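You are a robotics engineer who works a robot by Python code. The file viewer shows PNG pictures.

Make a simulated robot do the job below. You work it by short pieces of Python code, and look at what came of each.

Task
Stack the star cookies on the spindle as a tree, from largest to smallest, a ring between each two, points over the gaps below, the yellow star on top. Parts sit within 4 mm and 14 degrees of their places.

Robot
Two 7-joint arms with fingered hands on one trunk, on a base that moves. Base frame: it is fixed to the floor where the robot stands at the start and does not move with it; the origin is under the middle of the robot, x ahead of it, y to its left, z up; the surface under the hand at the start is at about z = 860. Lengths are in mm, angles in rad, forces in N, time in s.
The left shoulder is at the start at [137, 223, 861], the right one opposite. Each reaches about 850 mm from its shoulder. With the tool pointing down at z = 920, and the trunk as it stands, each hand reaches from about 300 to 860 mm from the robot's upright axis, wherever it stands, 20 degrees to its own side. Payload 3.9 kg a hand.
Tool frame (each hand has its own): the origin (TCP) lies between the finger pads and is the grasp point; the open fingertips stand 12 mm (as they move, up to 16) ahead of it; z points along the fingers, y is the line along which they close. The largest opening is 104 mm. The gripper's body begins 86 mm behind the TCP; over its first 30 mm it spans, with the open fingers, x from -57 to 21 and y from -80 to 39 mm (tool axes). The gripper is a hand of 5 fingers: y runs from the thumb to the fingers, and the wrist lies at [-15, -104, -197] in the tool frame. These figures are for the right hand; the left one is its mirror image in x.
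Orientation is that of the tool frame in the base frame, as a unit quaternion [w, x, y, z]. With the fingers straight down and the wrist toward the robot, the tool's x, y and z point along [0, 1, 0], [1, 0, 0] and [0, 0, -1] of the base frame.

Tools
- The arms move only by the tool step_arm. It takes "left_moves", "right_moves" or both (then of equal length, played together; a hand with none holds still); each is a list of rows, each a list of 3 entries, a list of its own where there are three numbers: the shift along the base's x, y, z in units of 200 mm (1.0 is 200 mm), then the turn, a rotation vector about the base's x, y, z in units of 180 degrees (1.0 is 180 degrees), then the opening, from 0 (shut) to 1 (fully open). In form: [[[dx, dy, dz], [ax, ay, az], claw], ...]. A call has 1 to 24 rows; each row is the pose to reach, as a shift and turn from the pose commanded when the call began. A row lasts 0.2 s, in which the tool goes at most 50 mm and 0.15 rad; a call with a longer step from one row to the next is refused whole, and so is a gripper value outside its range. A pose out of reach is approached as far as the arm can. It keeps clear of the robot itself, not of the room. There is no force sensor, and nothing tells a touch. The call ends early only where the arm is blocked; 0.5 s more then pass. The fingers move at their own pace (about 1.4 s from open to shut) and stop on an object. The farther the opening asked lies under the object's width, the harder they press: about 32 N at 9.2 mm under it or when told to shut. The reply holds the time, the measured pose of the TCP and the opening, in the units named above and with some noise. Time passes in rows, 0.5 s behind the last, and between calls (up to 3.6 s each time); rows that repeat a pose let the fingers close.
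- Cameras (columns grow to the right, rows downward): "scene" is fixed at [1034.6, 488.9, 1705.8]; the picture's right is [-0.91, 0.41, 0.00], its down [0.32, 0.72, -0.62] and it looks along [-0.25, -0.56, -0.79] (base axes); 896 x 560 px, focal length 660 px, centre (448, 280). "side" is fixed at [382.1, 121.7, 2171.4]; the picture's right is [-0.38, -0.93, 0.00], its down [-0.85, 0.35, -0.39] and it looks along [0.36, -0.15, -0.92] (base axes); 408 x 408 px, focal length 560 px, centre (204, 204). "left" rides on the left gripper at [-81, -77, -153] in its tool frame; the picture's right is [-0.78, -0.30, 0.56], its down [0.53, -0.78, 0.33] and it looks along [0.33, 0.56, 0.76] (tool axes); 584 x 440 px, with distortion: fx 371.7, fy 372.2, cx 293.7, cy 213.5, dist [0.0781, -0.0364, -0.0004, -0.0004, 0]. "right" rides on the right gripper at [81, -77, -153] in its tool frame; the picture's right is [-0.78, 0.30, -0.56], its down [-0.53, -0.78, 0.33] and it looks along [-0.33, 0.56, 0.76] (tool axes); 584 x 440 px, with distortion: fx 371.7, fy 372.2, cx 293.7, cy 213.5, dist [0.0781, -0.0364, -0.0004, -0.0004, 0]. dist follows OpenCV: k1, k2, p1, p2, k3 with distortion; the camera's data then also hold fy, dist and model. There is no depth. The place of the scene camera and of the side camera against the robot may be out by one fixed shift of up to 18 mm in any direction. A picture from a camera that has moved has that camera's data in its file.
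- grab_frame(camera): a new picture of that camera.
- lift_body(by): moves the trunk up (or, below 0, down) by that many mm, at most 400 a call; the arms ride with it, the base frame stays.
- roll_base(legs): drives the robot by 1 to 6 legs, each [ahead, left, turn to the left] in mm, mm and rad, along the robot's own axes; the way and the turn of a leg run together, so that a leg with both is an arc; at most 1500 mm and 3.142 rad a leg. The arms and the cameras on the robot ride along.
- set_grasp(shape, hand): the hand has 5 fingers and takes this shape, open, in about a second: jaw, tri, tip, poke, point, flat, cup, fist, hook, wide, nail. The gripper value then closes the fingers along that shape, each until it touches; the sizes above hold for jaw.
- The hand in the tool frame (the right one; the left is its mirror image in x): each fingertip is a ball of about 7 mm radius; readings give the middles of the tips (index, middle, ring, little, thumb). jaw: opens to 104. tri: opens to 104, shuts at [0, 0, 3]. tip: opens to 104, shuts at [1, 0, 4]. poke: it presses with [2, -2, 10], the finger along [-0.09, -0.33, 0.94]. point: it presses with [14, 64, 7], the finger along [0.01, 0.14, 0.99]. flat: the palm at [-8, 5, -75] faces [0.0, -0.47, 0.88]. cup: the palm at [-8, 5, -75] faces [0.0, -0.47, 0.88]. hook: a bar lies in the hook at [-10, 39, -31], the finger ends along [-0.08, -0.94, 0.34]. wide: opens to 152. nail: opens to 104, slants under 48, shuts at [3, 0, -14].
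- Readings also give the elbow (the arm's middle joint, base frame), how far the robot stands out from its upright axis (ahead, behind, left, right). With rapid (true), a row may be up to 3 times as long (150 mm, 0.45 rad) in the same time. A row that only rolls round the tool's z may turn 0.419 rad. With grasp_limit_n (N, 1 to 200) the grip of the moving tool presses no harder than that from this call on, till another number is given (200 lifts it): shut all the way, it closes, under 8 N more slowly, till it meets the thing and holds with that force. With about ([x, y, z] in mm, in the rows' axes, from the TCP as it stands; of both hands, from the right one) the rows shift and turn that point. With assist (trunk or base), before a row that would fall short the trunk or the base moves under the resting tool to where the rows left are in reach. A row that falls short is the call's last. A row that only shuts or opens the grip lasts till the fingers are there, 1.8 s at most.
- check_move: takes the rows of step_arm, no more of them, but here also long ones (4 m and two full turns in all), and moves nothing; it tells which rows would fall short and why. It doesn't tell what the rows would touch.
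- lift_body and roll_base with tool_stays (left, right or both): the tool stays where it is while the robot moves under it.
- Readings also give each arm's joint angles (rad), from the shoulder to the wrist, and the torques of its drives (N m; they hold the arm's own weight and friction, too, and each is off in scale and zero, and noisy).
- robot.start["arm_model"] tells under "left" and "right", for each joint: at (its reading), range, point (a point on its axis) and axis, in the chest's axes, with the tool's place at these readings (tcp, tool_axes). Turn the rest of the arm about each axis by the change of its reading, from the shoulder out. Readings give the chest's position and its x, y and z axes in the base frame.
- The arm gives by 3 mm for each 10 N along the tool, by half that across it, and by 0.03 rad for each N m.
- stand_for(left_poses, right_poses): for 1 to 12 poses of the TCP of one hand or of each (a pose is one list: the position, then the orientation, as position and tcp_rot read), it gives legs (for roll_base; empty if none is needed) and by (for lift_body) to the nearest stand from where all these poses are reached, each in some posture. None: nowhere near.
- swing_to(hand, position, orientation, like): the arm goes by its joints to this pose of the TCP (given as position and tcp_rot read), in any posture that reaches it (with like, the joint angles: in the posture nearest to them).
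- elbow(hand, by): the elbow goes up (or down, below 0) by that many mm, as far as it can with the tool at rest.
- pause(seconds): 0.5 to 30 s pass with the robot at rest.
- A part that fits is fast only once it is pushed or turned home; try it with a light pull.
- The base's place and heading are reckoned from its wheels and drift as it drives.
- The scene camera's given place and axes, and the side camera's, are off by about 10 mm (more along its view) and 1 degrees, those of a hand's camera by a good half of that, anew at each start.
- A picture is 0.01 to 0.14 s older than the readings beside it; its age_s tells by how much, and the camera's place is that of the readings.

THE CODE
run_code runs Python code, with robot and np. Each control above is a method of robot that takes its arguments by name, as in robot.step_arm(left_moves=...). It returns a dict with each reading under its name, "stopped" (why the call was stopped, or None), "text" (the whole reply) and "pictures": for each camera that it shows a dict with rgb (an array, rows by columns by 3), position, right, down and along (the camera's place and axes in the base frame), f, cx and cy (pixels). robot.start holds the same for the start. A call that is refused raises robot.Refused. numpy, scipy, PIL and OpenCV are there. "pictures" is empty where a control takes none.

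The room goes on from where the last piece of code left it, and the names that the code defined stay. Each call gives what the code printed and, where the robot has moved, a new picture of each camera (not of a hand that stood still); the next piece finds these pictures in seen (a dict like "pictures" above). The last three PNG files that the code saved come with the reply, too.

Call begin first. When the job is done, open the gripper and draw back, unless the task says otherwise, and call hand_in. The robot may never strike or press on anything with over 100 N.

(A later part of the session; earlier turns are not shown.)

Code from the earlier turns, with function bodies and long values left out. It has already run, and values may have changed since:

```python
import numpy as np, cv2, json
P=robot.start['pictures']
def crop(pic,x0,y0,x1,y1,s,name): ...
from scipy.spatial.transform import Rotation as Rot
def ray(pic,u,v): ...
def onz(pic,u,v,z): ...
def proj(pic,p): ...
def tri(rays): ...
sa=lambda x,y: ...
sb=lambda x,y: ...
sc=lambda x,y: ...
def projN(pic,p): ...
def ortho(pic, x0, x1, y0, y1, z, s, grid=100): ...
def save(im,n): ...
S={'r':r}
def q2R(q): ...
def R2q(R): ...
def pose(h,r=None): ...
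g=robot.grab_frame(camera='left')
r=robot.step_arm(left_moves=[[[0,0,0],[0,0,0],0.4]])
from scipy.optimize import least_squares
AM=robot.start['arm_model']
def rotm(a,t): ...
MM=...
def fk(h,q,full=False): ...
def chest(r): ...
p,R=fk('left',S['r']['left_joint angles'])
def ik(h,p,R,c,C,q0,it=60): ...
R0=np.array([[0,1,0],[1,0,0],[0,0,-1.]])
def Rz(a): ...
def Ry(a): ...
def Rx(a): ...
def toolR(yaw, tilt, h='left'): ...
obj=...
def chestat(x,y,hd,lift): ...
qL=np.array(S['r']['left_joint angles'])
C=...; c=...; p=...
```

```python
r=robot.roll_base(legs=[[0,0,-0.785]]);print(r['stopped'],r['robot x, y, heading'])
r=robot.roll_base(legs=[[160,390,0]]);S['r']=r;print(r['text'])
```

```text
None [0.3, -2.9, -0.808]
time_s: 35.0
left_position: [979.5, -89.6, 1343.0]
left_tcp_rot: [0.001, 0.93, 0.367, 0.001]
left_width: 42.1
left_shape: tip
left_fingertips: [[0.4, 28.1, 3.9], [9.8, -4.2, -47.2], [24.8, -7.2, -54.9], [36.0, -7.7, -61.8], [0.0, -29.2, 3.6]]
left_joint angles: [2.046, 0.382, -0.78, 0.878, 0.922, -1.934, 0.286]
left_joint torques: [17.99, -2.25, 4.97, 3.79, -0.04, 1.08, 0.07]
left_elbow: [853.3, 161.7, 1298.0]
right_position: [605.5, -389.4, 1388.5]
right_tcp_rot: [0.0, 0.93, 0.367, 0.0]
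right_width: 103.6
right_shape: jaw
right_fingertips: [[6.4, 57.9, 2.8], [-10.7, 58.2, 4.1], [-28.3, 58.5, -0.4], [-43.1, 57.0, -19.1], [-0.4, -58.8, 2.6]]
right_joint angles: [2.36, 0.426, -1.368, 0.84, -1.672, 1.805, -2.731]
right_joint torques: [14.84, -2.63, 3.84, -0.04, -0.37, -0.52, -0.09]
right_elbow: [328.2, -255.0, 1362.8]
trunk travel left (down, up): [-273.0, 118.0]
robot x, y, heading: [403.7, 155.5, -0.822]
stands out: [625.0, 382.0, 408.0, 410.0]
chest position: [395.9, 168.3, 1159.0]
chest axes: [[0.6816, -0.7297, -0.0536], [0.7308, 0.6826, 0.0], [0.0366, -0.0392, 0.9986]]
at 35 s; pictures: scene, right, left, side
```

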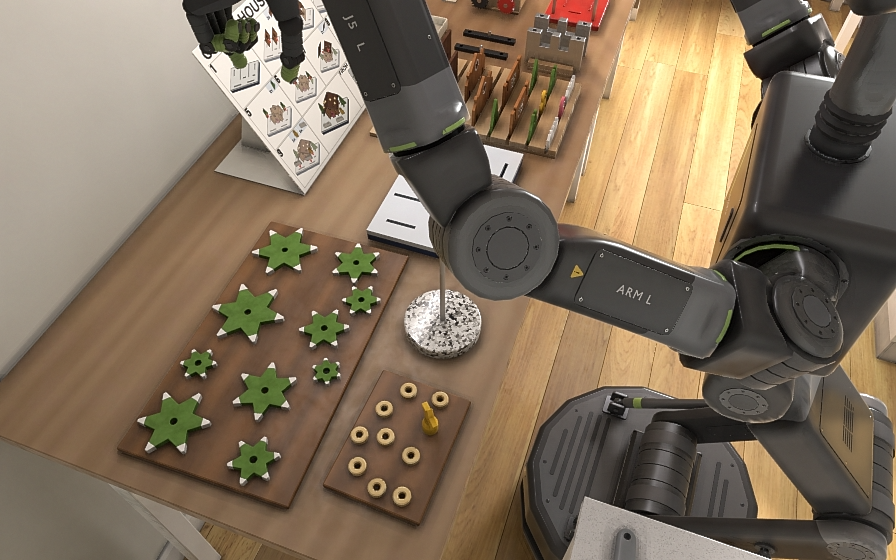

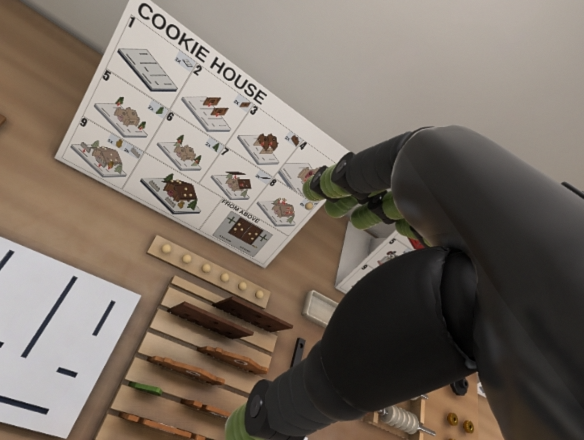

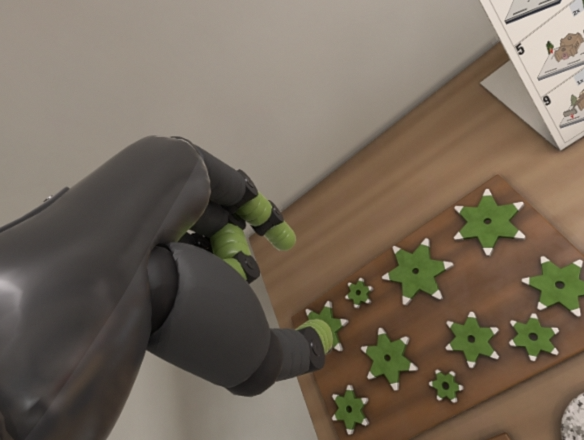

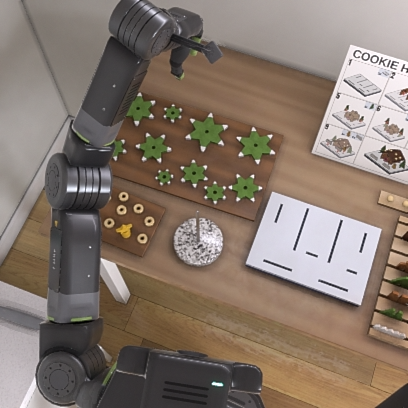

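```python
OP={'left':0.4,'right':1.0}
SP=np.array([805.,-36.,1058.])   # spindle tip estimate
def segdist(a,b,c,d,n=25):
    A=a+np.linspace(0,1,n)[:,None]*(b-a);B=c+np.linspace(0,1,n)[:,None]*(d-c)
    return np.linalg.norm(A[:,None]-B[None],axis=2).min()
def caps(h,p,R,el):
    m=np.array([-1,1,1]) if h=='left' else np.ones(3)
    T=lambda v:p+R@(np.array(v)*m)
    w=T([-15,-104,-197])
    return {'fore':(el,w,55),'wrist':(w,T([-15,-50,-120]),50),'cam':(T([81,-77,-153]),T([60,-104,-190]),32),'hand':(T([-15,-30,-100]),T([-15,10,-50]),45)}
def clear(h,p,R,el):
    return {k:round(segdist(a,b,SP,SP-[0,0,190])-rad) for k,(a,b,rad) in caps(h,p,R,el).items()}
def rows_for(p0,R0_,wps,o0,v=40,w=0.12):
    rows=[];pp,RR,oo=p0,R0_,o0
    for wp in wps:
        p,R,o=wp[:3];vv=wp[3] if len(wp)>3 else v
        p=np.array(p,float);rv=Rot.from_matrix(R@RR.T).as_rotvec()
        n=int(max(1,np.ceil(np.linalg.norm(p-pp)/vv),np.ceil(np.linalg.norm(rv)/w)))
        for i in range(1,n+1):
            a=i/n;rows.append((pp+(p-pp)*a,Rot.from_rotvec(rv*a).as_matrix()@RR,o))
        pp,RR,oo=p,R,o
    return rows
def enc(rows,p0,R0_):
    return [[((p-p0)/200).tolist(),(Rot.from_matrix(R@R0_.T).as_rotvec()/np.pi).tolist(),float(o)] for p,R,o in rows]
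def path(h,wps,v=40,w=0.12,base=None,**kw):
    p0,R_=base or pose(h);rows=rows_for(p0,R_,wps,OP[h],v,w)
    while rows:
        ch,rows=rows[:24],rows[24:]
        r=robot.step_arm(**{h+'_moves':enc(ch,p0,R_)},**kw);S['r']=r;OP[h]=ch[-1][2]
        if r['stopped']: print('STOPPED',r['stopped']);return r
        p0,R_=ch[-1][:2]
    return r
def go(h,p,R=None,o=None,v=40,**kw):
    if R is None:R=pose(h)[1]
    return path(h,[(p,R,OP[h] if o is None else o)],v,**kw)
def rel(h,d,rv=(0,0,0),o=None,v=40,**kw):
    p0,R_=pose(h);return path(h,[(p0+np.array(d,float),Rot.from_rotvec(rv).as_matrix()@R_,OP[h] if o is None else o)],v,**kw)
def grip(h,o,n=1,**kw):
    r=robot.step_arm(**{h+'_moves':[[[0,0,0],[0,0,0],float(o)]]*n},**kw);S['r']=r;OP[h]=o;return r
def wait(s=0.5):
    S['r']=robot.pause(seconds=s);return S['r']
def snap(c):
    pic=dict(robot.grab_frame(camera=c)['pictures'][c]);pic['r']={k:v for k,v in S['r'].items() if k not in('pictures','text')};pic['cam']=c;return pic
def st(h='left'):
    r=S['r'];p,R=pose(h);print(h,p,'w',r[h+'_width'],'q',np.array(r[h+'_joint angles']),'el',r[h+'_elbow'],'chest',r['chest position'],clear(h,p,R,np.array(r[h+'_elbow'])))
go('left',[1040,-70,1150],toolR(-50,25),1.0);st();wait(0.5);st()
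V=[snap('left')]
```

```text
left [1039.2  -67.4 1152.6] w 96.7 q [ 1.41  0.71 -0.46  1.24  1.21 -1.65  0.38] el [907.5, 249.8, 1119.3] chest [395.0, 167.7, 1157.5] {'fore': 245, 'wrist': 273, 'cam': 291, 'hand': 254}
left [1039.   -68.4 1149.7] w 96.7 q [ 1.41  0.71 -0.46  1.24  1.21 -1.65  0.37] el [906.1, 246.9, 1118.5] chest [395.0, 167.6, 1157.5] {'fore': 242, 'wrist': 271, 'cam': 288, 'hand': 253}
at 38 s; pictures: scene, left, side
```

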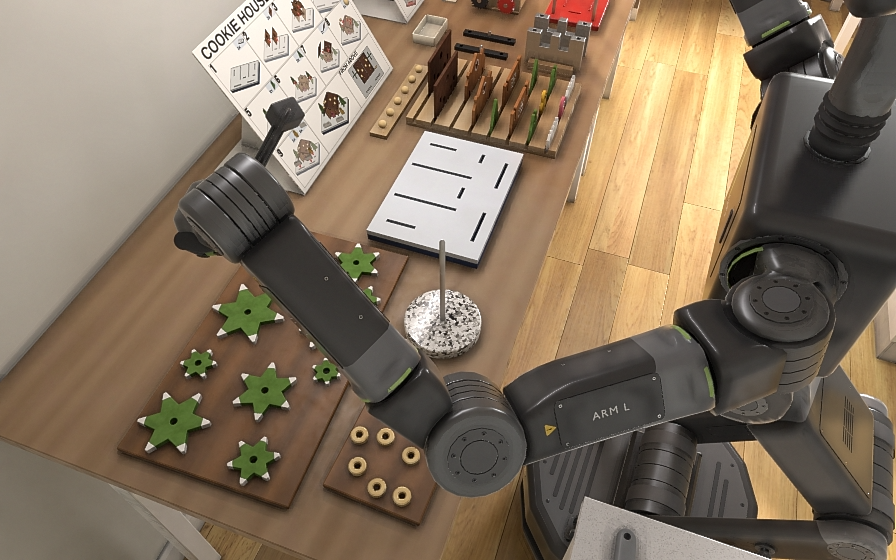

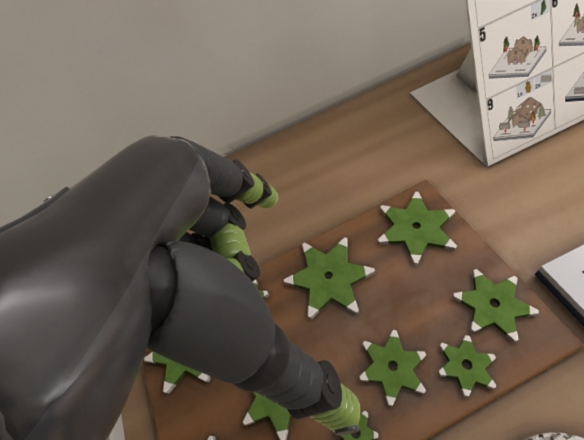

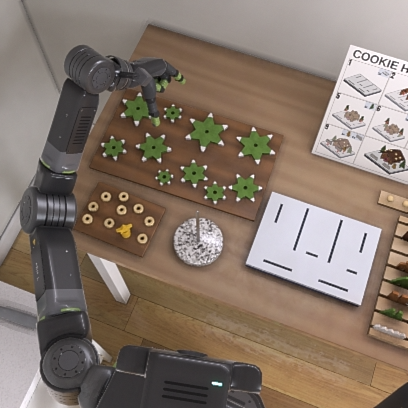

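```python
for p,yaw,tilt in [([1120,30,1120],-30,25),([1130,40,1030],-50,25),([1060,-90,1030],-55,25),([1030,100,1050],-70,25),([980,170,1080],-55,30),([900,110,1130],-80,25)]:
    go('left',p,toolR(yaw,tilt),1.0);wait(0.7);st();V.append(snap('left'))
save(np.vstack([np.hstack([v['rgb'] for v in V[1:4]]),np.hstack([v['rgb'] for v in V[4:7]])]),'a.png')
```

```text
left [1121.3   29.7 1121.4] w 96.7 q [ 1.25  0.92 -0.37  1.29  1.12 -1.55  0.49] el [909.0, 320.8, 1098.7] chest [395.1, 167.8, 1157.8] {'fore': 306, 'wrist': 326, 'cam': 321, 'hand': 324}
left [1128.3   38.3 1029.9] w 96.7 q [ 1.12  0.89 -0.33  1.07  1.32 -1.49 -0.01] el [897.8, 320.1, 1069.2] chest [395.1, 167.9, 1157.8] {'fore': 303, 'wrist': 331, 'cam': 298, 'hand': 323}
left [1059.8  -91.2 1030.2] w 96.7 q [ 1.2   0.68 -0.46  1.15  1.22 -1.44  0.15] el [894.7, 250.3, 1059.9] chest [395.7, 167.9, 1158.1] {'fore': 214, 'wrist': 240, 'cam': 218, 'hand': 244}
left [1033.8  100.9 1050. ] w 96.7 q [ 0.9   1.06 -0.17  1.38  1.64 -1.68 -0.12] el [884.2, 388.3, 1062.0] chest [396.5, 169.8, 1156.8] {'fore': 344, 'wrist': 304, 'cam': 295, 'hand': 256}
left [ 979.7  170.  1079.8] w 96.7 q [ 0.26  1.2   0.48  1.74  1.74 -1.62  0.23] el [834.9, 474.1, 1048.4] chest [395.2, 168.8, 1158.3] {'fore': 392, 'wrist': 324, 'cam': 330, 'hand': 265}
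left [ 897.8  108.2 1131.5] w 96.7 q [ 0.93  1.22 -0.16  1.81  1.95 -1.69  0.17] el [879.4, 426.3, 1095.7] chest [395.2, 168.4, 1158.3] {'fore': 340, 'wrist': 257, 'cam': 305, 'hand': 176}
at 56 s; pictures: scene, left, side, a.png
```

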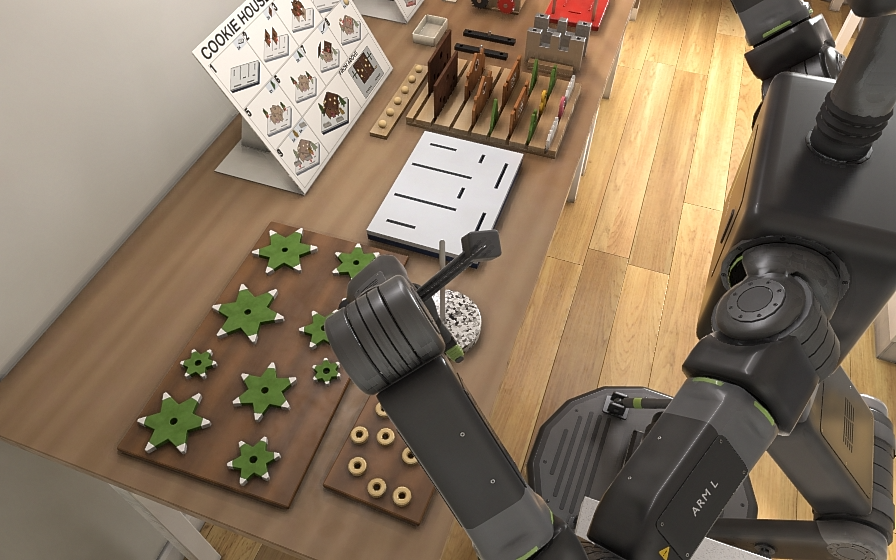

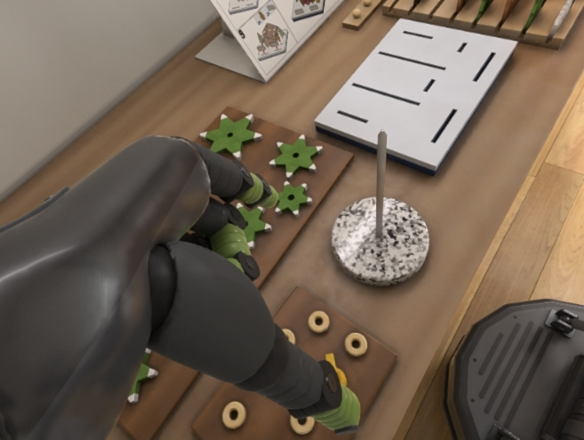

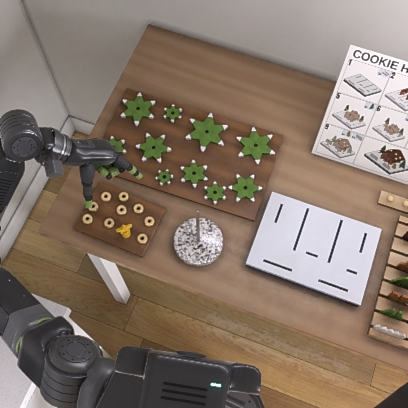

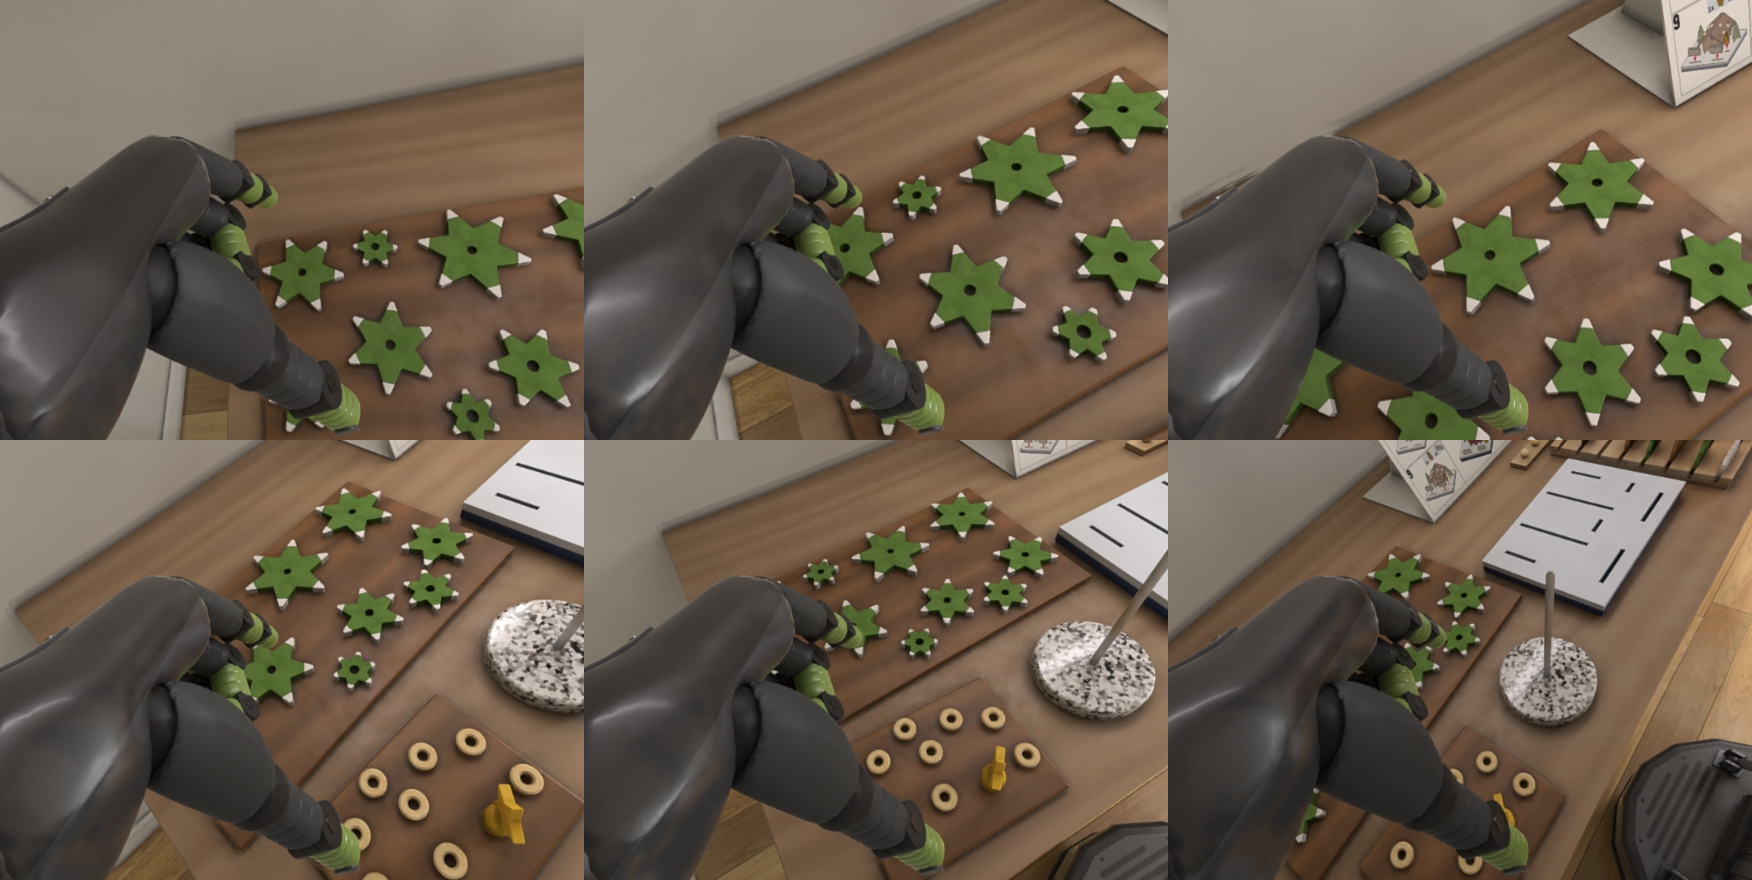

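```python
from scipy import ndimage as ndi
def holes(pic):
    im=pic['rgb'].astype(float);g=im[...,1]-im[...,0]
    G=ndi.gaussian_filter(im[...,1],0.5)
    m=(ndi.gaussian_filter(g,0.7)>12)&(G>55)
    f=ndi.binary_fill_holes(m)&~m
    lab,n=ndi.label(f);out=[]
    for i in range(1,n+1):
        b=lab==i
        if not 10<b.sum()<700: continue
        d=ndi.binary_dilation(b,iterations=2);ring=ndi.binary_dilation(d,iterations=2)&~d
        hi=np.median(im[...,1][ring]);lo=np.percentile(im[...,1][b],70)
        if m[ring].mean()<0.9 or hi-lo<20: continue
        w=np.clip((hi-0.15*(hi-lo)-im[...,1])/(0.7*(hi-lo)),0,1)*d
        cy,cx=ndi.center_of_mass(w);out.append((cx,cy,w.sum()))
    return out
ST={'A':(1075,-170),'B':(990,-275),'C':(1215,-30),'D':(1087,-27),'E':(890,-200),'F':(977,-95),'G':(1125,68),'H':(906,-123),'I':(1163,-110),'J':(996,-21)}
obs=[]
for i,v in enumerate(V):
    for cx,cy,a in holes(v):
        p=onz(v,cx,cy,875);k=min(ST,key=lambda k:np.hypot(*(p[:2]-ST[k])))
        if np.hypot(*(p[:2]-ST[k]))<35: obs.append((i,k,cx,cy));print(i,k,round(cx,1),round(cy,1),round(a),p)
```

```text
0 B 416.3 225.0 46 [1000.3  -279.72  875.  ]
0 A 328.3 274.7 50 [1086.66 -177.34  875.  ]
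0 E 494.7 302.4 72 [ 898.94 -205.45  875.  ]
0 H 466.9 364.1 86 [ 915.85 -129.53  875.  ]
0 F 392.6 365.3 86 [ 985.77 -100.84  875.  ]
1 I 374.7 246.1 51 [1175.97 -115.54  875.  ]
1 A 471.6 249.5 66 [1087.61 -177.71  875.  ]
1 C 301.8 271.7 54 [1224.63  -34.08  875.  ]
1 D 389.9 344.4 86 [1096.37  -31.29  875.  ]
1 F 532.8 365.4 115 [ 986.67 -101.23  875.  ]
1 J 472.4 415.6 133 [1005.75  -27.16  875.  ]
2 B 538.4 109.0 58 [1000.41 -282.04  875.  ]
2 A 432.0 166.4 64 [1087.03 -179.75  875.  ]
2 I 332.5 194.7 58 [1175.62 -117.64  875.  ]
2 C 260.5 247.5 73 [1224.5   -36.04  875.  ]
2 F 536.4 256.8 121 [ 985.96 -102.9   875.  ]
2 D 385.5 289.6 111 [1095.9   -33.03  875.  ]
2 J 499.5 331.1 160 [1005.12  -28.72  875.  ]
3 B 428.8 182.0 71 [ 999.45 -281.01  875.  ]
3 A 321.4 254.5 85 [1085.94 -178.44  875.  ]
3 E 548.1 269.0 132 [ 897.73 -206.54  875.  ]
3 H 524.9 356.0 175 [ 914.5  -130.44  875.  ]
3 F 421.4 367.3 162 [ 984.52 -101.67  875.  ]
3 D 262.9 420.2 163 [1094.61  -31.22  875.  ]
4 B 351.7 71.2 30 [1001.25 -281.04  875.  ]
4 E 436.1 100.3 39 [ 899.95 -206.27  875.  ]
4 A 286.9 130.9 35 [1087.75 -178.83  875.  ]
4 H 429.8 148.0 48 [ 916.9  -130.37  875.  ]
4 F 368.8 172.2 51 [ 986.8  -101.84  875.  ]
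4 D 271.0 229.0 60 [1096.81  -32.14  875.  ]
4 J 353.9 229.0 67 [1006.18  -27.73  875.  ]
5 B 377.4 73.4 23 [1004.03 -281.4   875.  ]
5 A 306.0 110.7 24 [1090.52 -178.88  875.  ]
5 E 440.7 114.0 30 [ 902.29 -206.74  875.  ]
5 I 236.3 131.1 26 [1179.21 -116.7   875.  ]
5 H 420.8 151.8 36 [ 919.19 -130.83  875.  ]
5 F 362.7 159.6 38 [ 989.38 -101.86  875.  ]
5 J 335.1 201.2 47 [1008.42  -27.68  875.  ]
6 B 229.6 134.4 21 [1000.22 -280.24  875.  ]
6 E 295.3 154.9 28 [ 898.61 -205.38  875.  ]
6 H 290.6 197.0 33 [ 915.67 -129.3   875.  ]
at 56 s; pictures: none, as the robot has not moved
```

```python
def camRT(pic):
    return Rot.from_matrix(np.array([pic['right'],pic['down'],pic['along']]).T).as_matrix(),np.array(pic['position'],float)
def withRT(pic,R,t):
    q=dict(pic);q['right'],q['down'],q['along']=R.T;q['position']=t;return q
def corr(pic,x):
    R,t=camRT(pic);return withRT(pic,R@Rot.from_rotvec(x[:3]).as_matrix(),t+R@x[3:6])
names=list(ST)
def ba(V,obs,names,x0=None,sp=0.6,sr=0.002):
    nv=len(V)
    def unpack(x): return x[:6],x[6],x[7:7+2*len(names)].reshape(-1,2),x[7+2*len(names):].reshape(nv,6)
    def res(x):
        X,z,L,E=unpack(x);cs=[corr(corr(v,E[i]),X) for i,v in enumerate(V)]
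        o=[(proj(cs[i],[*L[names.index(k)],z])-[u,v])/0.2 for i,k,u,v in obs]
        return np.r_[np.ravel(o),(E/np.array([sr]*3+[sp]*3)).ravel(),X/np.array([0.01]*3+[5]*3)]
    x0=np.r_[np.zeros(6),875,np.ravel([ST[k] for k in names]),np.zeros(6*nv)]
    s=least_squares(res,x0,x_scale='jac',loss='soft_l1');sd=np.sqrt(np.diag(np.linalg.inv(s.jac.T@s.jac)))
    print('rms px',0.2*np.sqrt(np.mean(s.fun[:2*len(obs)]**2)),'sd',sd[:3]*1000,sd[3:9])
    return unpack(s.x)
X,zs,L,E=ba(V,obs,names);print(X[:3]*1000,X[3:],zs);print(dict(zip(names,L.round(1).tolist())));print(E*np.array([1000]*3+[1]*3))
VC=[corr(corr(v,E[i]),X) for i,v in enumerate(V)]
save(np.hstack([ortho(VC[3],840,1160,-340,-40,zs,2.6,50),ortho(VC[2],960,1280,-220,80,zs,2.6,50)]),'a.png')
crop(V[2],300,120,584,380,5,'b.png')
crop(V[4],320,260,584,440,5,'c.png')
```

```text
Traceback (most recent call last):
  File "code11", line 20, in <module>
    X,zs,L,E=ba(V,obs,names);print(X[:3]*1000,X[3:],zs);print(dict(zip(names,L.round(1).tolist())));print(E*np.array([1000]*3+[1]*3))
             ~~^^^^^^^^^^^^^
  File "code11", line 17, in ba
    s=least_squares(res,x0,x_scale='jac',loss='soft_l1');sd=np.sqrt(np.diag(np.linalg.inv(s.jac.T@s.jac)))
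                                                                            ~~~~~~~~~~~~~^^^^^^^^^^^^^^^
numpy.linalg.LinAlgError: Singular matrix
at 56 s; pictures: none, as the robot has not moved
```

```python
names=sorted({o[1] for o in obs})
X,zs,L,E=ba(V,obs,names);print(X[:3]*1000,X[3:],zs);print(dict(zip(names,L.round(1).tolist())));print(E*np.array([1000]*3+[1]*3))
VC=[corr(corr(v,E[i]),X) for i,v in enumerate(V)]
save(np.hstack([ortho(VC[3],840,1160,-340,-40,zs,2.6,50),ortho(VC[2],960,1280,-220,80,zs,2.6,50)]),'a.png')
crop(V[2],300,120,584,380,5,'b.png')
crop(V[4],320,260,584,440,5,'c.png')
```

```text
rms px 0.0382603052331392 sd [2.1  2.94 3.74] [1.8  3.22 4.35 5.11 2.39 2.25]
[2.1  9.38 9.45] [-0.99  3.25 -0.06] 875.4376088651433
{'A': [1082.8, -175.5], 'B': [995.4, -276.5], 'C': [1221.1, -34.1], 'D': [1093.5, -29.6], 'E': [895.3, -201.1], 'F': [983.3, -97.9], 'H': [913.2, -125.6], 'I': [1171.6, -114.6], 'J': [1003.3, -24.3]}
[[ 0.14  0.36  0.03  0.05 -0.04 -0.21]
 [ 0.95  0.03  0.33 -0.04 -0.14  0.05]
 [-0.22 -0.38 -0.34 -0.07  0.15  0.05]
 [ 0.11  0.83  0.99 -0.07  0.15  0.19]
 [ 0.44  0.15 -1.    0.15 -0.16 -0.16]
 [-1.16  0.79  0.62  0.25  0.11  0.01]
 [-0.23 -1.91 -0.35 -0.29 -0.02  0.07]]
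at 56 s; pictures: a.png, b.png, c.png
```

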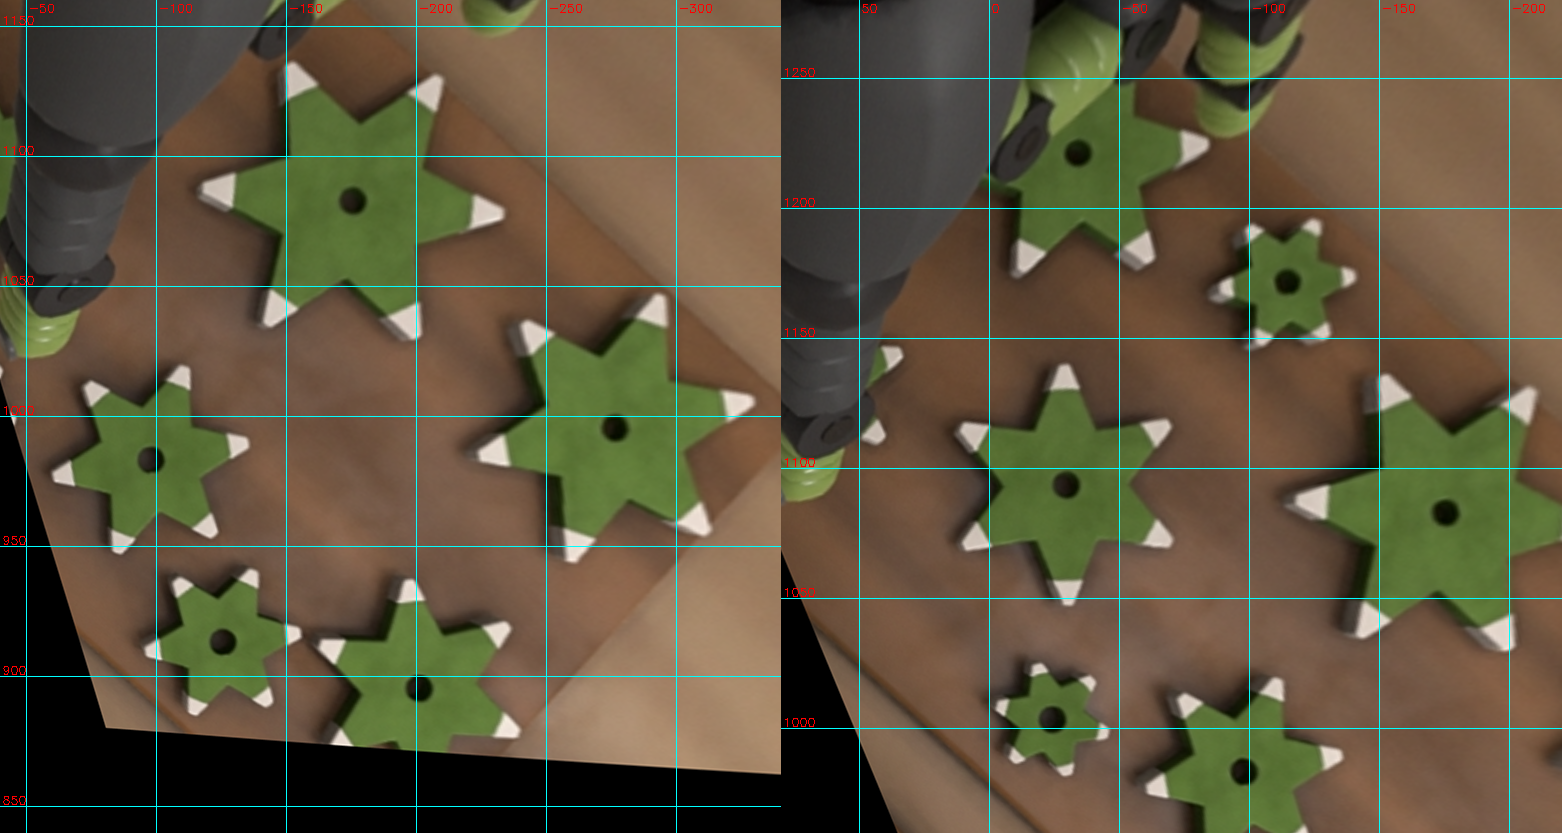

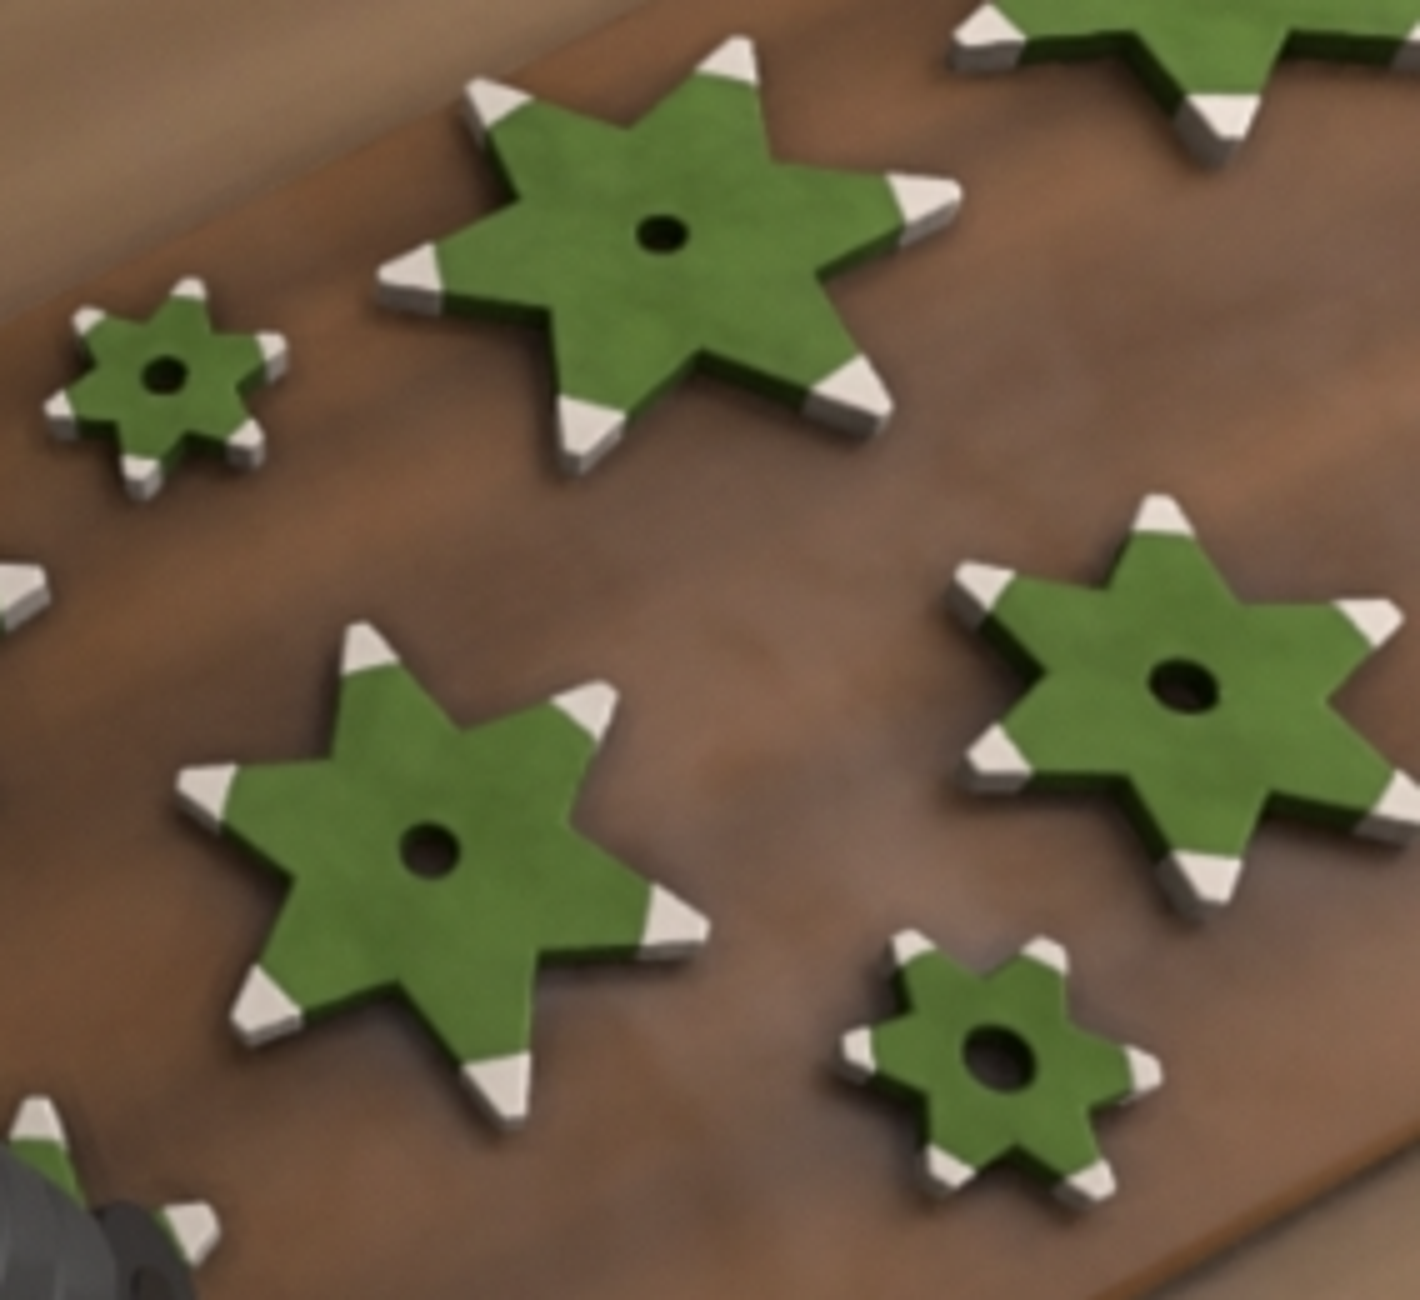

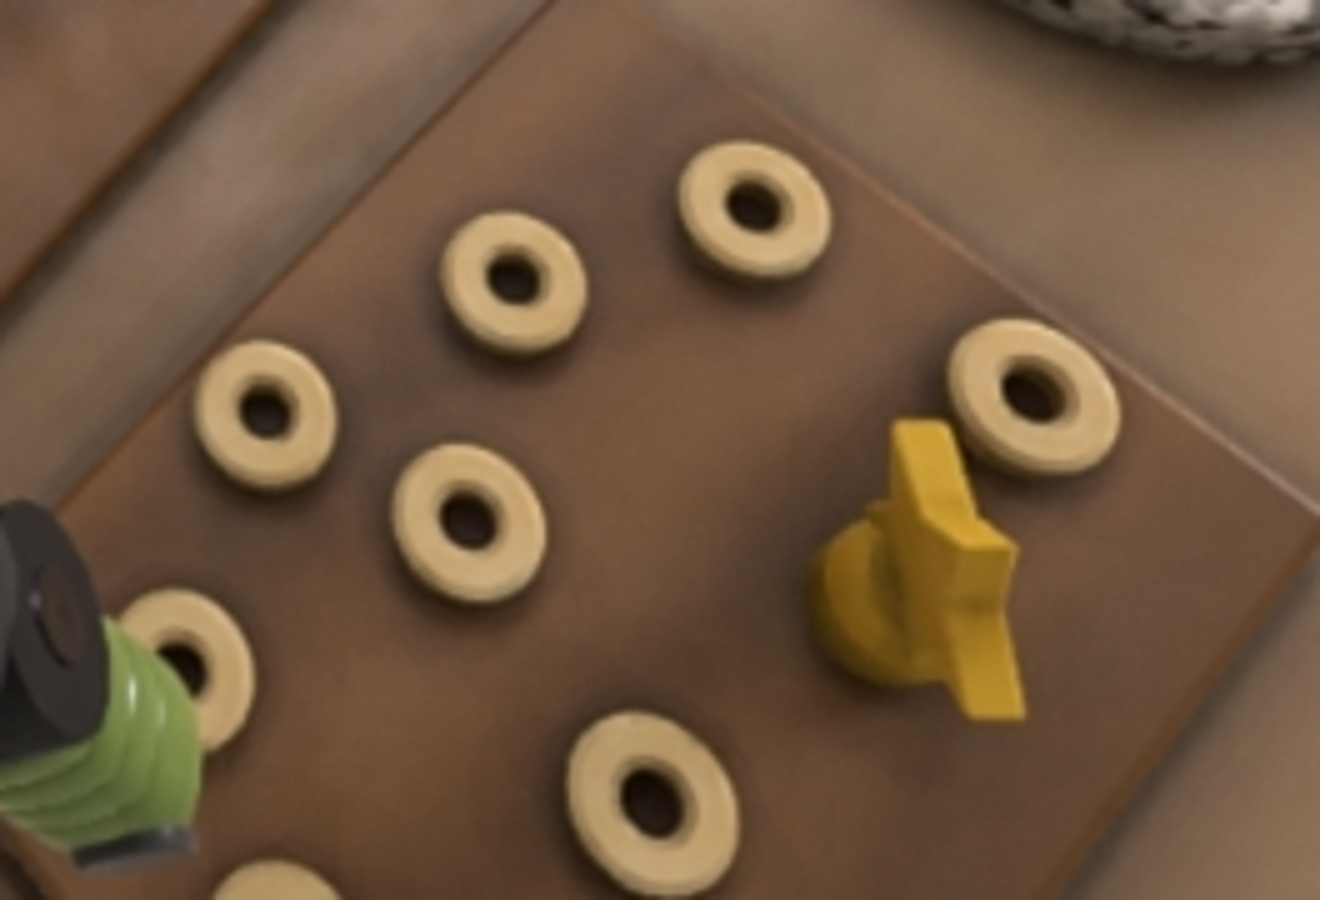

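```python
for p,R in [([920,40,1140],toolR(-95,10)),([1040,-20,1100],toolR(-95,5)),([1040,-60,1030],Rz(-60)@Ry(20)@toolR(0,10)),([1090,-60,1000],toolR(-30,10)),([1130,-40,1020],toolR(5,20)),([1130,20,1060],Rz(-15)@Ry(20)@toolR(0,40)),([1150,90,1010],toolR(-50,20))]:
    go('left',p,R,1.0);wait(0.7);st();V.append(snap('left'))
save(np.vstack([np.hstack([v['rgb'] for v in V[7:10]]),np.hstack([v['rgb'] for v in V[10:13]])]),'a.png')
```

```text
left [ 920.1   39.8 1139.2] w 96.7 q [ 1.28  0.97 -0.45  1.66  1.74 -1.81 -0.09] el [905.8, 333.4, 1109.7] chest [396.1, 168.3, 1158.3] {'fore': 290, 'wrist': 229, 'cam': 268, 'hand': 153}
left [1041.9  -18.5 1097.5] w 96.7 q [ 1.42  0.77 -0.59  1.11  1.46 -1.74 -0.55] el [908.0, 267.4, 1123.7] chest [396.4, 167.9, 1158.3] {'fore': 260, 'wrist': 267, 'cam': 253, 'hand': 225}
left [1038.9  -59.7 1031.3] w 96.7 q [ 1.43  0.62 -0.76  1.01  1.16 -1.75  0.1 ] el [898.1, 216.6, 1118.2] chest [394.9, 167.4, 1158.9] {'fore': 199, 'wrist': 229, 'cam': 207, 'hand': 224}
left [1089.7  -59.9 1000.6] w 96.7 q [ 1.19  0.81 -0.72  1.4   0.89 -1.4   0.68] el [901.6, 286.1, 1071.0] chest [395.1, 167.5, 1159.0] {'fore': 199, 'wrist': 213, 'cam': 190, 'hand': 233}
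left [1129.2  -39.9 1020.6] w 96.7 q [ 1.19  0.79 -0.7   1.41  0.62 -1.53  1.29] el [897.8, 277.4, 1075.0] chest [395.1, 167.5, 1159.0] {'fore': 195, 'wrist': 216, 'cam': 241, 'hand': 253}
left [1131.1   22.1 1058.5] w 96.7 q [ 1.17  0.91 -0.4   1.14  1.22 -1.51  0.85] el [901.5, 325.9, 1083.4] chest [395.3, 167.9, 1159.0] {'fore': 305, 'wrist': 325, 'cam': 352, 'hand': 324}
left [1150.2   88.5 1008.5] w 96.7 q [ 1.07  0.99 -0.36  1.05  1.37 -1.45 -0.13] el [895.6, 355.2, 1079.1] chest [394.7, 169.4, 1159.4] {'fore': 337, 'wrist': 361, 'cam': 315, 'hand': 355}
at 77 s; pictures: scene, left, side, a.png
```

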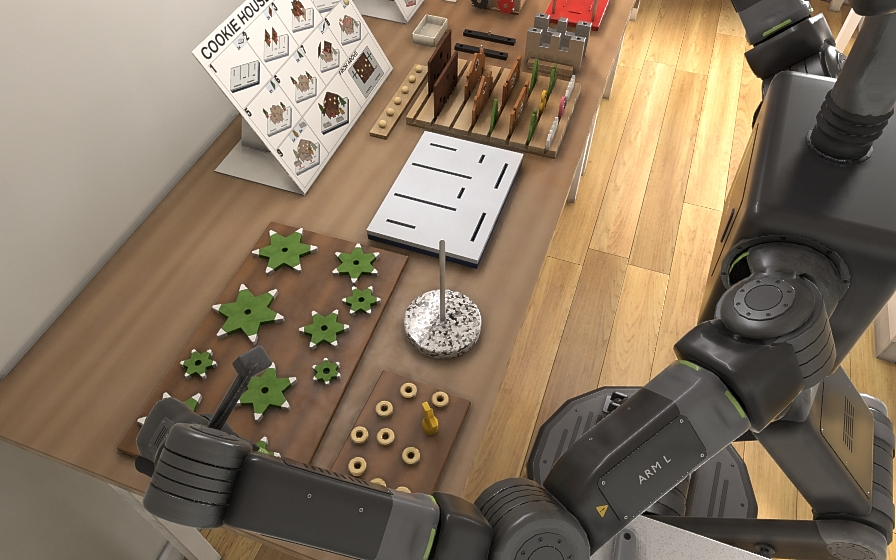

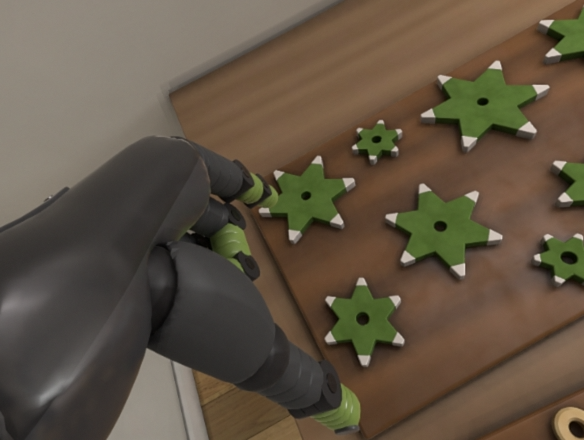

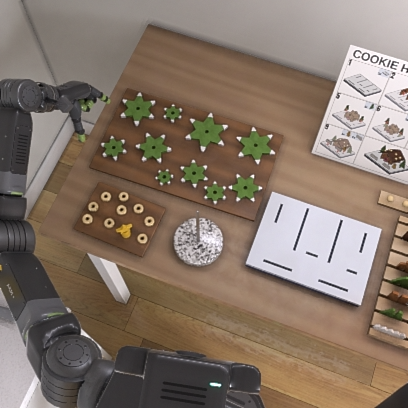

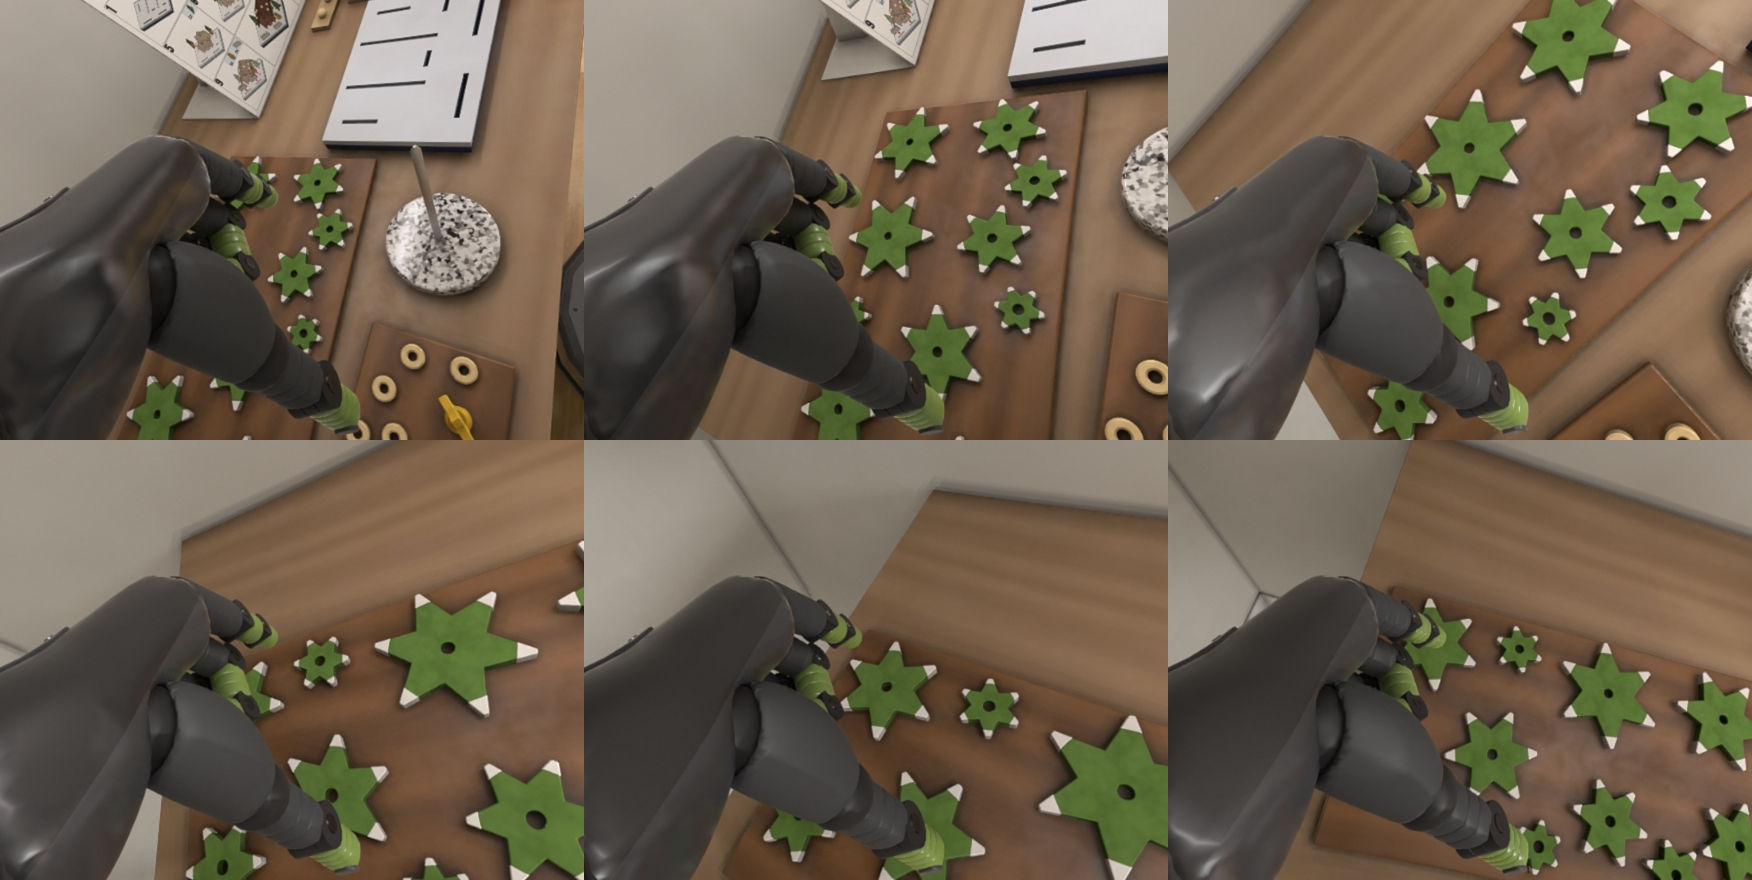

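```python
ST.update(dict(zip(names,L.tolist())));ST['G']=(1131,66)
obs=[]
for i,v in enumerate(V):
    for cx,cy,a in holes(v):
        p=onz(corr(v,X),cx,cy,875);k=min(ST,key=lambda k:np.hypot(*(p[:2]-ST[k])))
        if np.hypot(*(p[:2]-ST[k]))<15: obs.append((i,k,cx,cy))
names=sorted({o[1] for o in obs})
X,zs,L,E=ba(V,obs,names,sp=0.3,sr=0.0015);print(X[:3]*1000,X[3:],zs);print(dict(zip(names,L.round(1).tolist())));print(E*np.array([1000]*3+[1]*3))
ST.update(dict(zip(names,L.tolist())))
VC=[corr(corr(v,E[i]),X) for i,v in enumerate(V)]
def samp(im,uv): return np.stack([ndi.map_coordinates(im[...,c].astype(float),[uv[...,1],uv[...,0]],order=1,mode='nearest') for c in range(3)],-1)
def polar(pic,c,z,rs,ths):
    Rr,T=np.meshgrid(rs,np.radians(ths),indexing='ij')
    return samp(pic['rgb'],projN(pic,np.stack([c[0]+Rr*np.cos(T),c[1]+Rr*np.sin(T),np.full_like(Rr,z)],-1)))
def starang(pic,c,z,Rr):
    ths=np.arange(0,360,0.5);a=polar(pic,c,z,np.linspace(0.66*Rr,0.74*Rr,4),ths)
    m=(((a[...,1]-a[...,0])>10)&(a[...,1]>60)).mean(0)
    f=(m*np.exp(6j*np.radians(ths))).sum();return np.degrees(np.angle(f))/6%60,abs(f)/max(m.sum(),1)
RAD=dict(zip('ABCDEFGHIJ',range(58,21,-4)));ANG={}
for k in names:
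    out=[]
    for i in sorted({o[0] for o in obs if o[1]==k}):
        a,q=starang(VC[i],ST[k],zs,RAD[k])
        rs=np.arange(10,70,0.1);pr=polar(VC[i],ST[k],zs,rs,a+np.arange(6)*60);wh=pr[...,2]>130
        r0=np.median([rs[np.argmax(wh[:,j])] for j in range(6)])
        pr=polar(VC[i],ST[k],zs,rs,a+30+np.arange(6)*60);gr=~((pr[...,1]-pr[...,0]>10)&(pr[...,1]>70))
        ri=np.median([rs[np.argmax(gr[:,j])] for j in range(6)])
        out.append((a,r0,ri))
    out=np.array(out);ANG[k]=np.degrees(np.angle(np.exp(6j*np.radians(out[:,0])).sum()))/6%60
    print(k,round(ANG[k],1),'white from',np.median(out[:,1]).round(1),'notch',np.median(out[:,2]).round(1),out[:,0].round(1))
```

```text
rms px 0.06629372609207543 sd [1.22 1.31 1.86] [0.6  0.55 1.17 1.03 0.64 0.7 ]
[ 4.02 10.16  7.51] [-2.38  1.12 -2.2 ] 878.0236940316098
{'A': [1084.0, -177.2], 'B': [996.5, -278.6], 'C': [1222.4, -35.0], 'D': [1094.5, -30.7], 'E': [896.0, -203.2], 'F': [984.2, -99.4], 'G': [1134.9, 65.2], 'H': [913.9, -127.3], 'I': [1172.9, -115.8], 'J': [1004.2, -25.5]}
[[ 0.15  0.27 -0.01 -0.02 -0.02 -0.16]
 [ 0.6   0.11 -0.18  0.01 -0.04  0.07]
 [-1.08 -0.97 -0.24 -0.02  0.13  0.21]
 [ 0.2   0.    0.88 -0.05  0.03  0.15]
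 [-0.41 -0.31 -0.41  0.    0.05 -0.06]
 [-2.33  1.37  1.08  0.13  0.09 -0.01]
 [-1.02 -2.88 -0.1  -0.11  0.06  0.01]
 [ 2.56 -0.78  0.   -0.08 -0.1   0.04]
 [-0.11  0.05 -0.15 -0.03 -0.    0.07]
 [-0.58  0.89  0.2   0.08  0.27  0.09]
 [ 2.56  1.62  0.04  0.14 -0.38 -0.33]
 [-2.23 -1.11  0.88 -0.05  0.32  0.94]
 [ 0.86 -0.26 -0.89 -0.06 -0.17 -0.18]
 [ 1.65  1.74 -0.76  0.05 -0.28 -0.79]]
A 25.1 white from 46.2 notch 30.3 [25.  24.9 25.  25.1 24.9 25.1 25.  25.  25.  26.  25.  25. ]
B 41.4 white from 43.0 notch 28.6 [41.3 41.3 41.2 41.4 41.4 41.5 41.3 41.2 41.8]
C 33.6 white from 40.2 notch 26.4 [33.9 33.4 33.7 33.8 34.1 32.7]
D 1.4 white from 36.9 notch 24.5 [1.  1.1 3.4 1.8 0.6 0.9 1.1 1.1]
E 5.8 white from 33.6 notch 22.8 [5.5 5.7 5.4 5.6 5.4 5.5 5.6 5.5 8.1]
F 40.0 white from 30.8 notch 20.8 [39.9 39.9 40.1 40.  40.  40.  39.9 39.9 39.9 40.1 40. ]
G 47.7 white from 27.7 notch 18.8 [48.6 46.8 47.8]
H 36.7 white from 24.4 notch 17.2 [36.9 36.9 36.7 36.7 36.3 36.6 36.8 36.9]
I 35.2 white from 21.6 notch 15.2 [34.9 35.4 35.5 35.1 35.2 35.1 35.1]
J 15.7 white from 18.4 notch 13.3 [15.4 15.6 15.4 15.9 14.9 15.6 15.6 16.1 16.7]
at 77 s; pictures: none, as the robot has not moved
```

```python
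RIN=dict(zip('ABCDEFGHIJ',np.linspace(30.2,13.2,10)))
def starpoly(c,k,ang,z,tw=1.6):
    pts=[]
    for j in range(6):
        a=np.radians(ang+60*j);u=np.array([np.cos(a),np.sin(a)]);w=np.array([-u[1],u[0]])
        pts+=[u*RAD[k]-w*tw,u*RAD[k]+w*tw,RIN[k]*np.array([np.cos(a+np.pi/6),np.sin(a+np.pi/6)])]
    pts=np.array(pts)+np.array(c[:2]);return np.c_[pts,np.full(18,z)]
def circ(c,r,z,n=48):
    t=np.linspace(0,2*np.pi,n,endpoint=False);return np.c_[c[0]+r*np.cos(t),c[1]+r*np.sin(t),np.full(n,z)]
def zoom(pic,cen,hw,s,polys=(),hh=None,gain=1.0):
    hh=hh or hw
    if len(cen)==3: cen=proj(pic,cen)
    M=np.array([[s,0,(hw-cen[0])*s],[0,s,(hh-cen[1])*s]],float)
    src=pic['rgb'] if gain==1 else (255*(pic['rgb']/255.)**(1/gain)).astype(np.uint8)
    im=cv2.warpAffine(src,M,(int(2*hw*s),int(2*hh*s)),flags=cv2.INTER_CUBIC)
    for P3,col in polys:
        uv=projN(pic,np.atleast_2d(P3))@M[:,:2].T+M[:,2]
        if len(uv)==1: cv2.drawMarker(im,tuple(int(round(t)) for t in uv[0]),col,cv2.MARKER_CROSS,14,1)
        else: cv2.polylines(im,[np.round(uv*16).astype(np.int32)],True,col,1,cv2.LINE_AA,4)
    return im
RED,CY,YE=(255,0,0),(0,255,255),(255,255,0)
save(zoom(VC[10],[*ST['A'],zs],95,7,[(starpoly(ST['A'],'A',ANG['A'],zs),RED),(starpoly(ST['A'],'A',ANG['A'],zs-8),CY),(circ(ST['A'],5,zs),RED)],hh=75,gain=1.4),'a.png')
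save(np.hstack([zoom(VC[6],(381,140),20,14),zoom(VC[7],(417,153),20,14)]),'b.png')
print(tri([ray(VC[6],382,133),ray(VC[7],415,149)]))
print(tri([ray(VC[6],379,237),ray(VC[7],441,243),ray(VC[5],509,221),ray(VC[4],556,209)]))
save(np.hstack([ortho(VC[4],840,1030,30,220,878,4,50),ortho(VC[5],840,1030,30,220,878,4,50)]),'c.png')
```

```text
(array([ 812.46,  -36.77, 1063.41]), [0.1, 0.1])
(array([814.03, -33.01, 884.96]), [1.4, 2.3, 2.6, 2.4])
at 77 s; pictures: a.png, b.png, c.png
```

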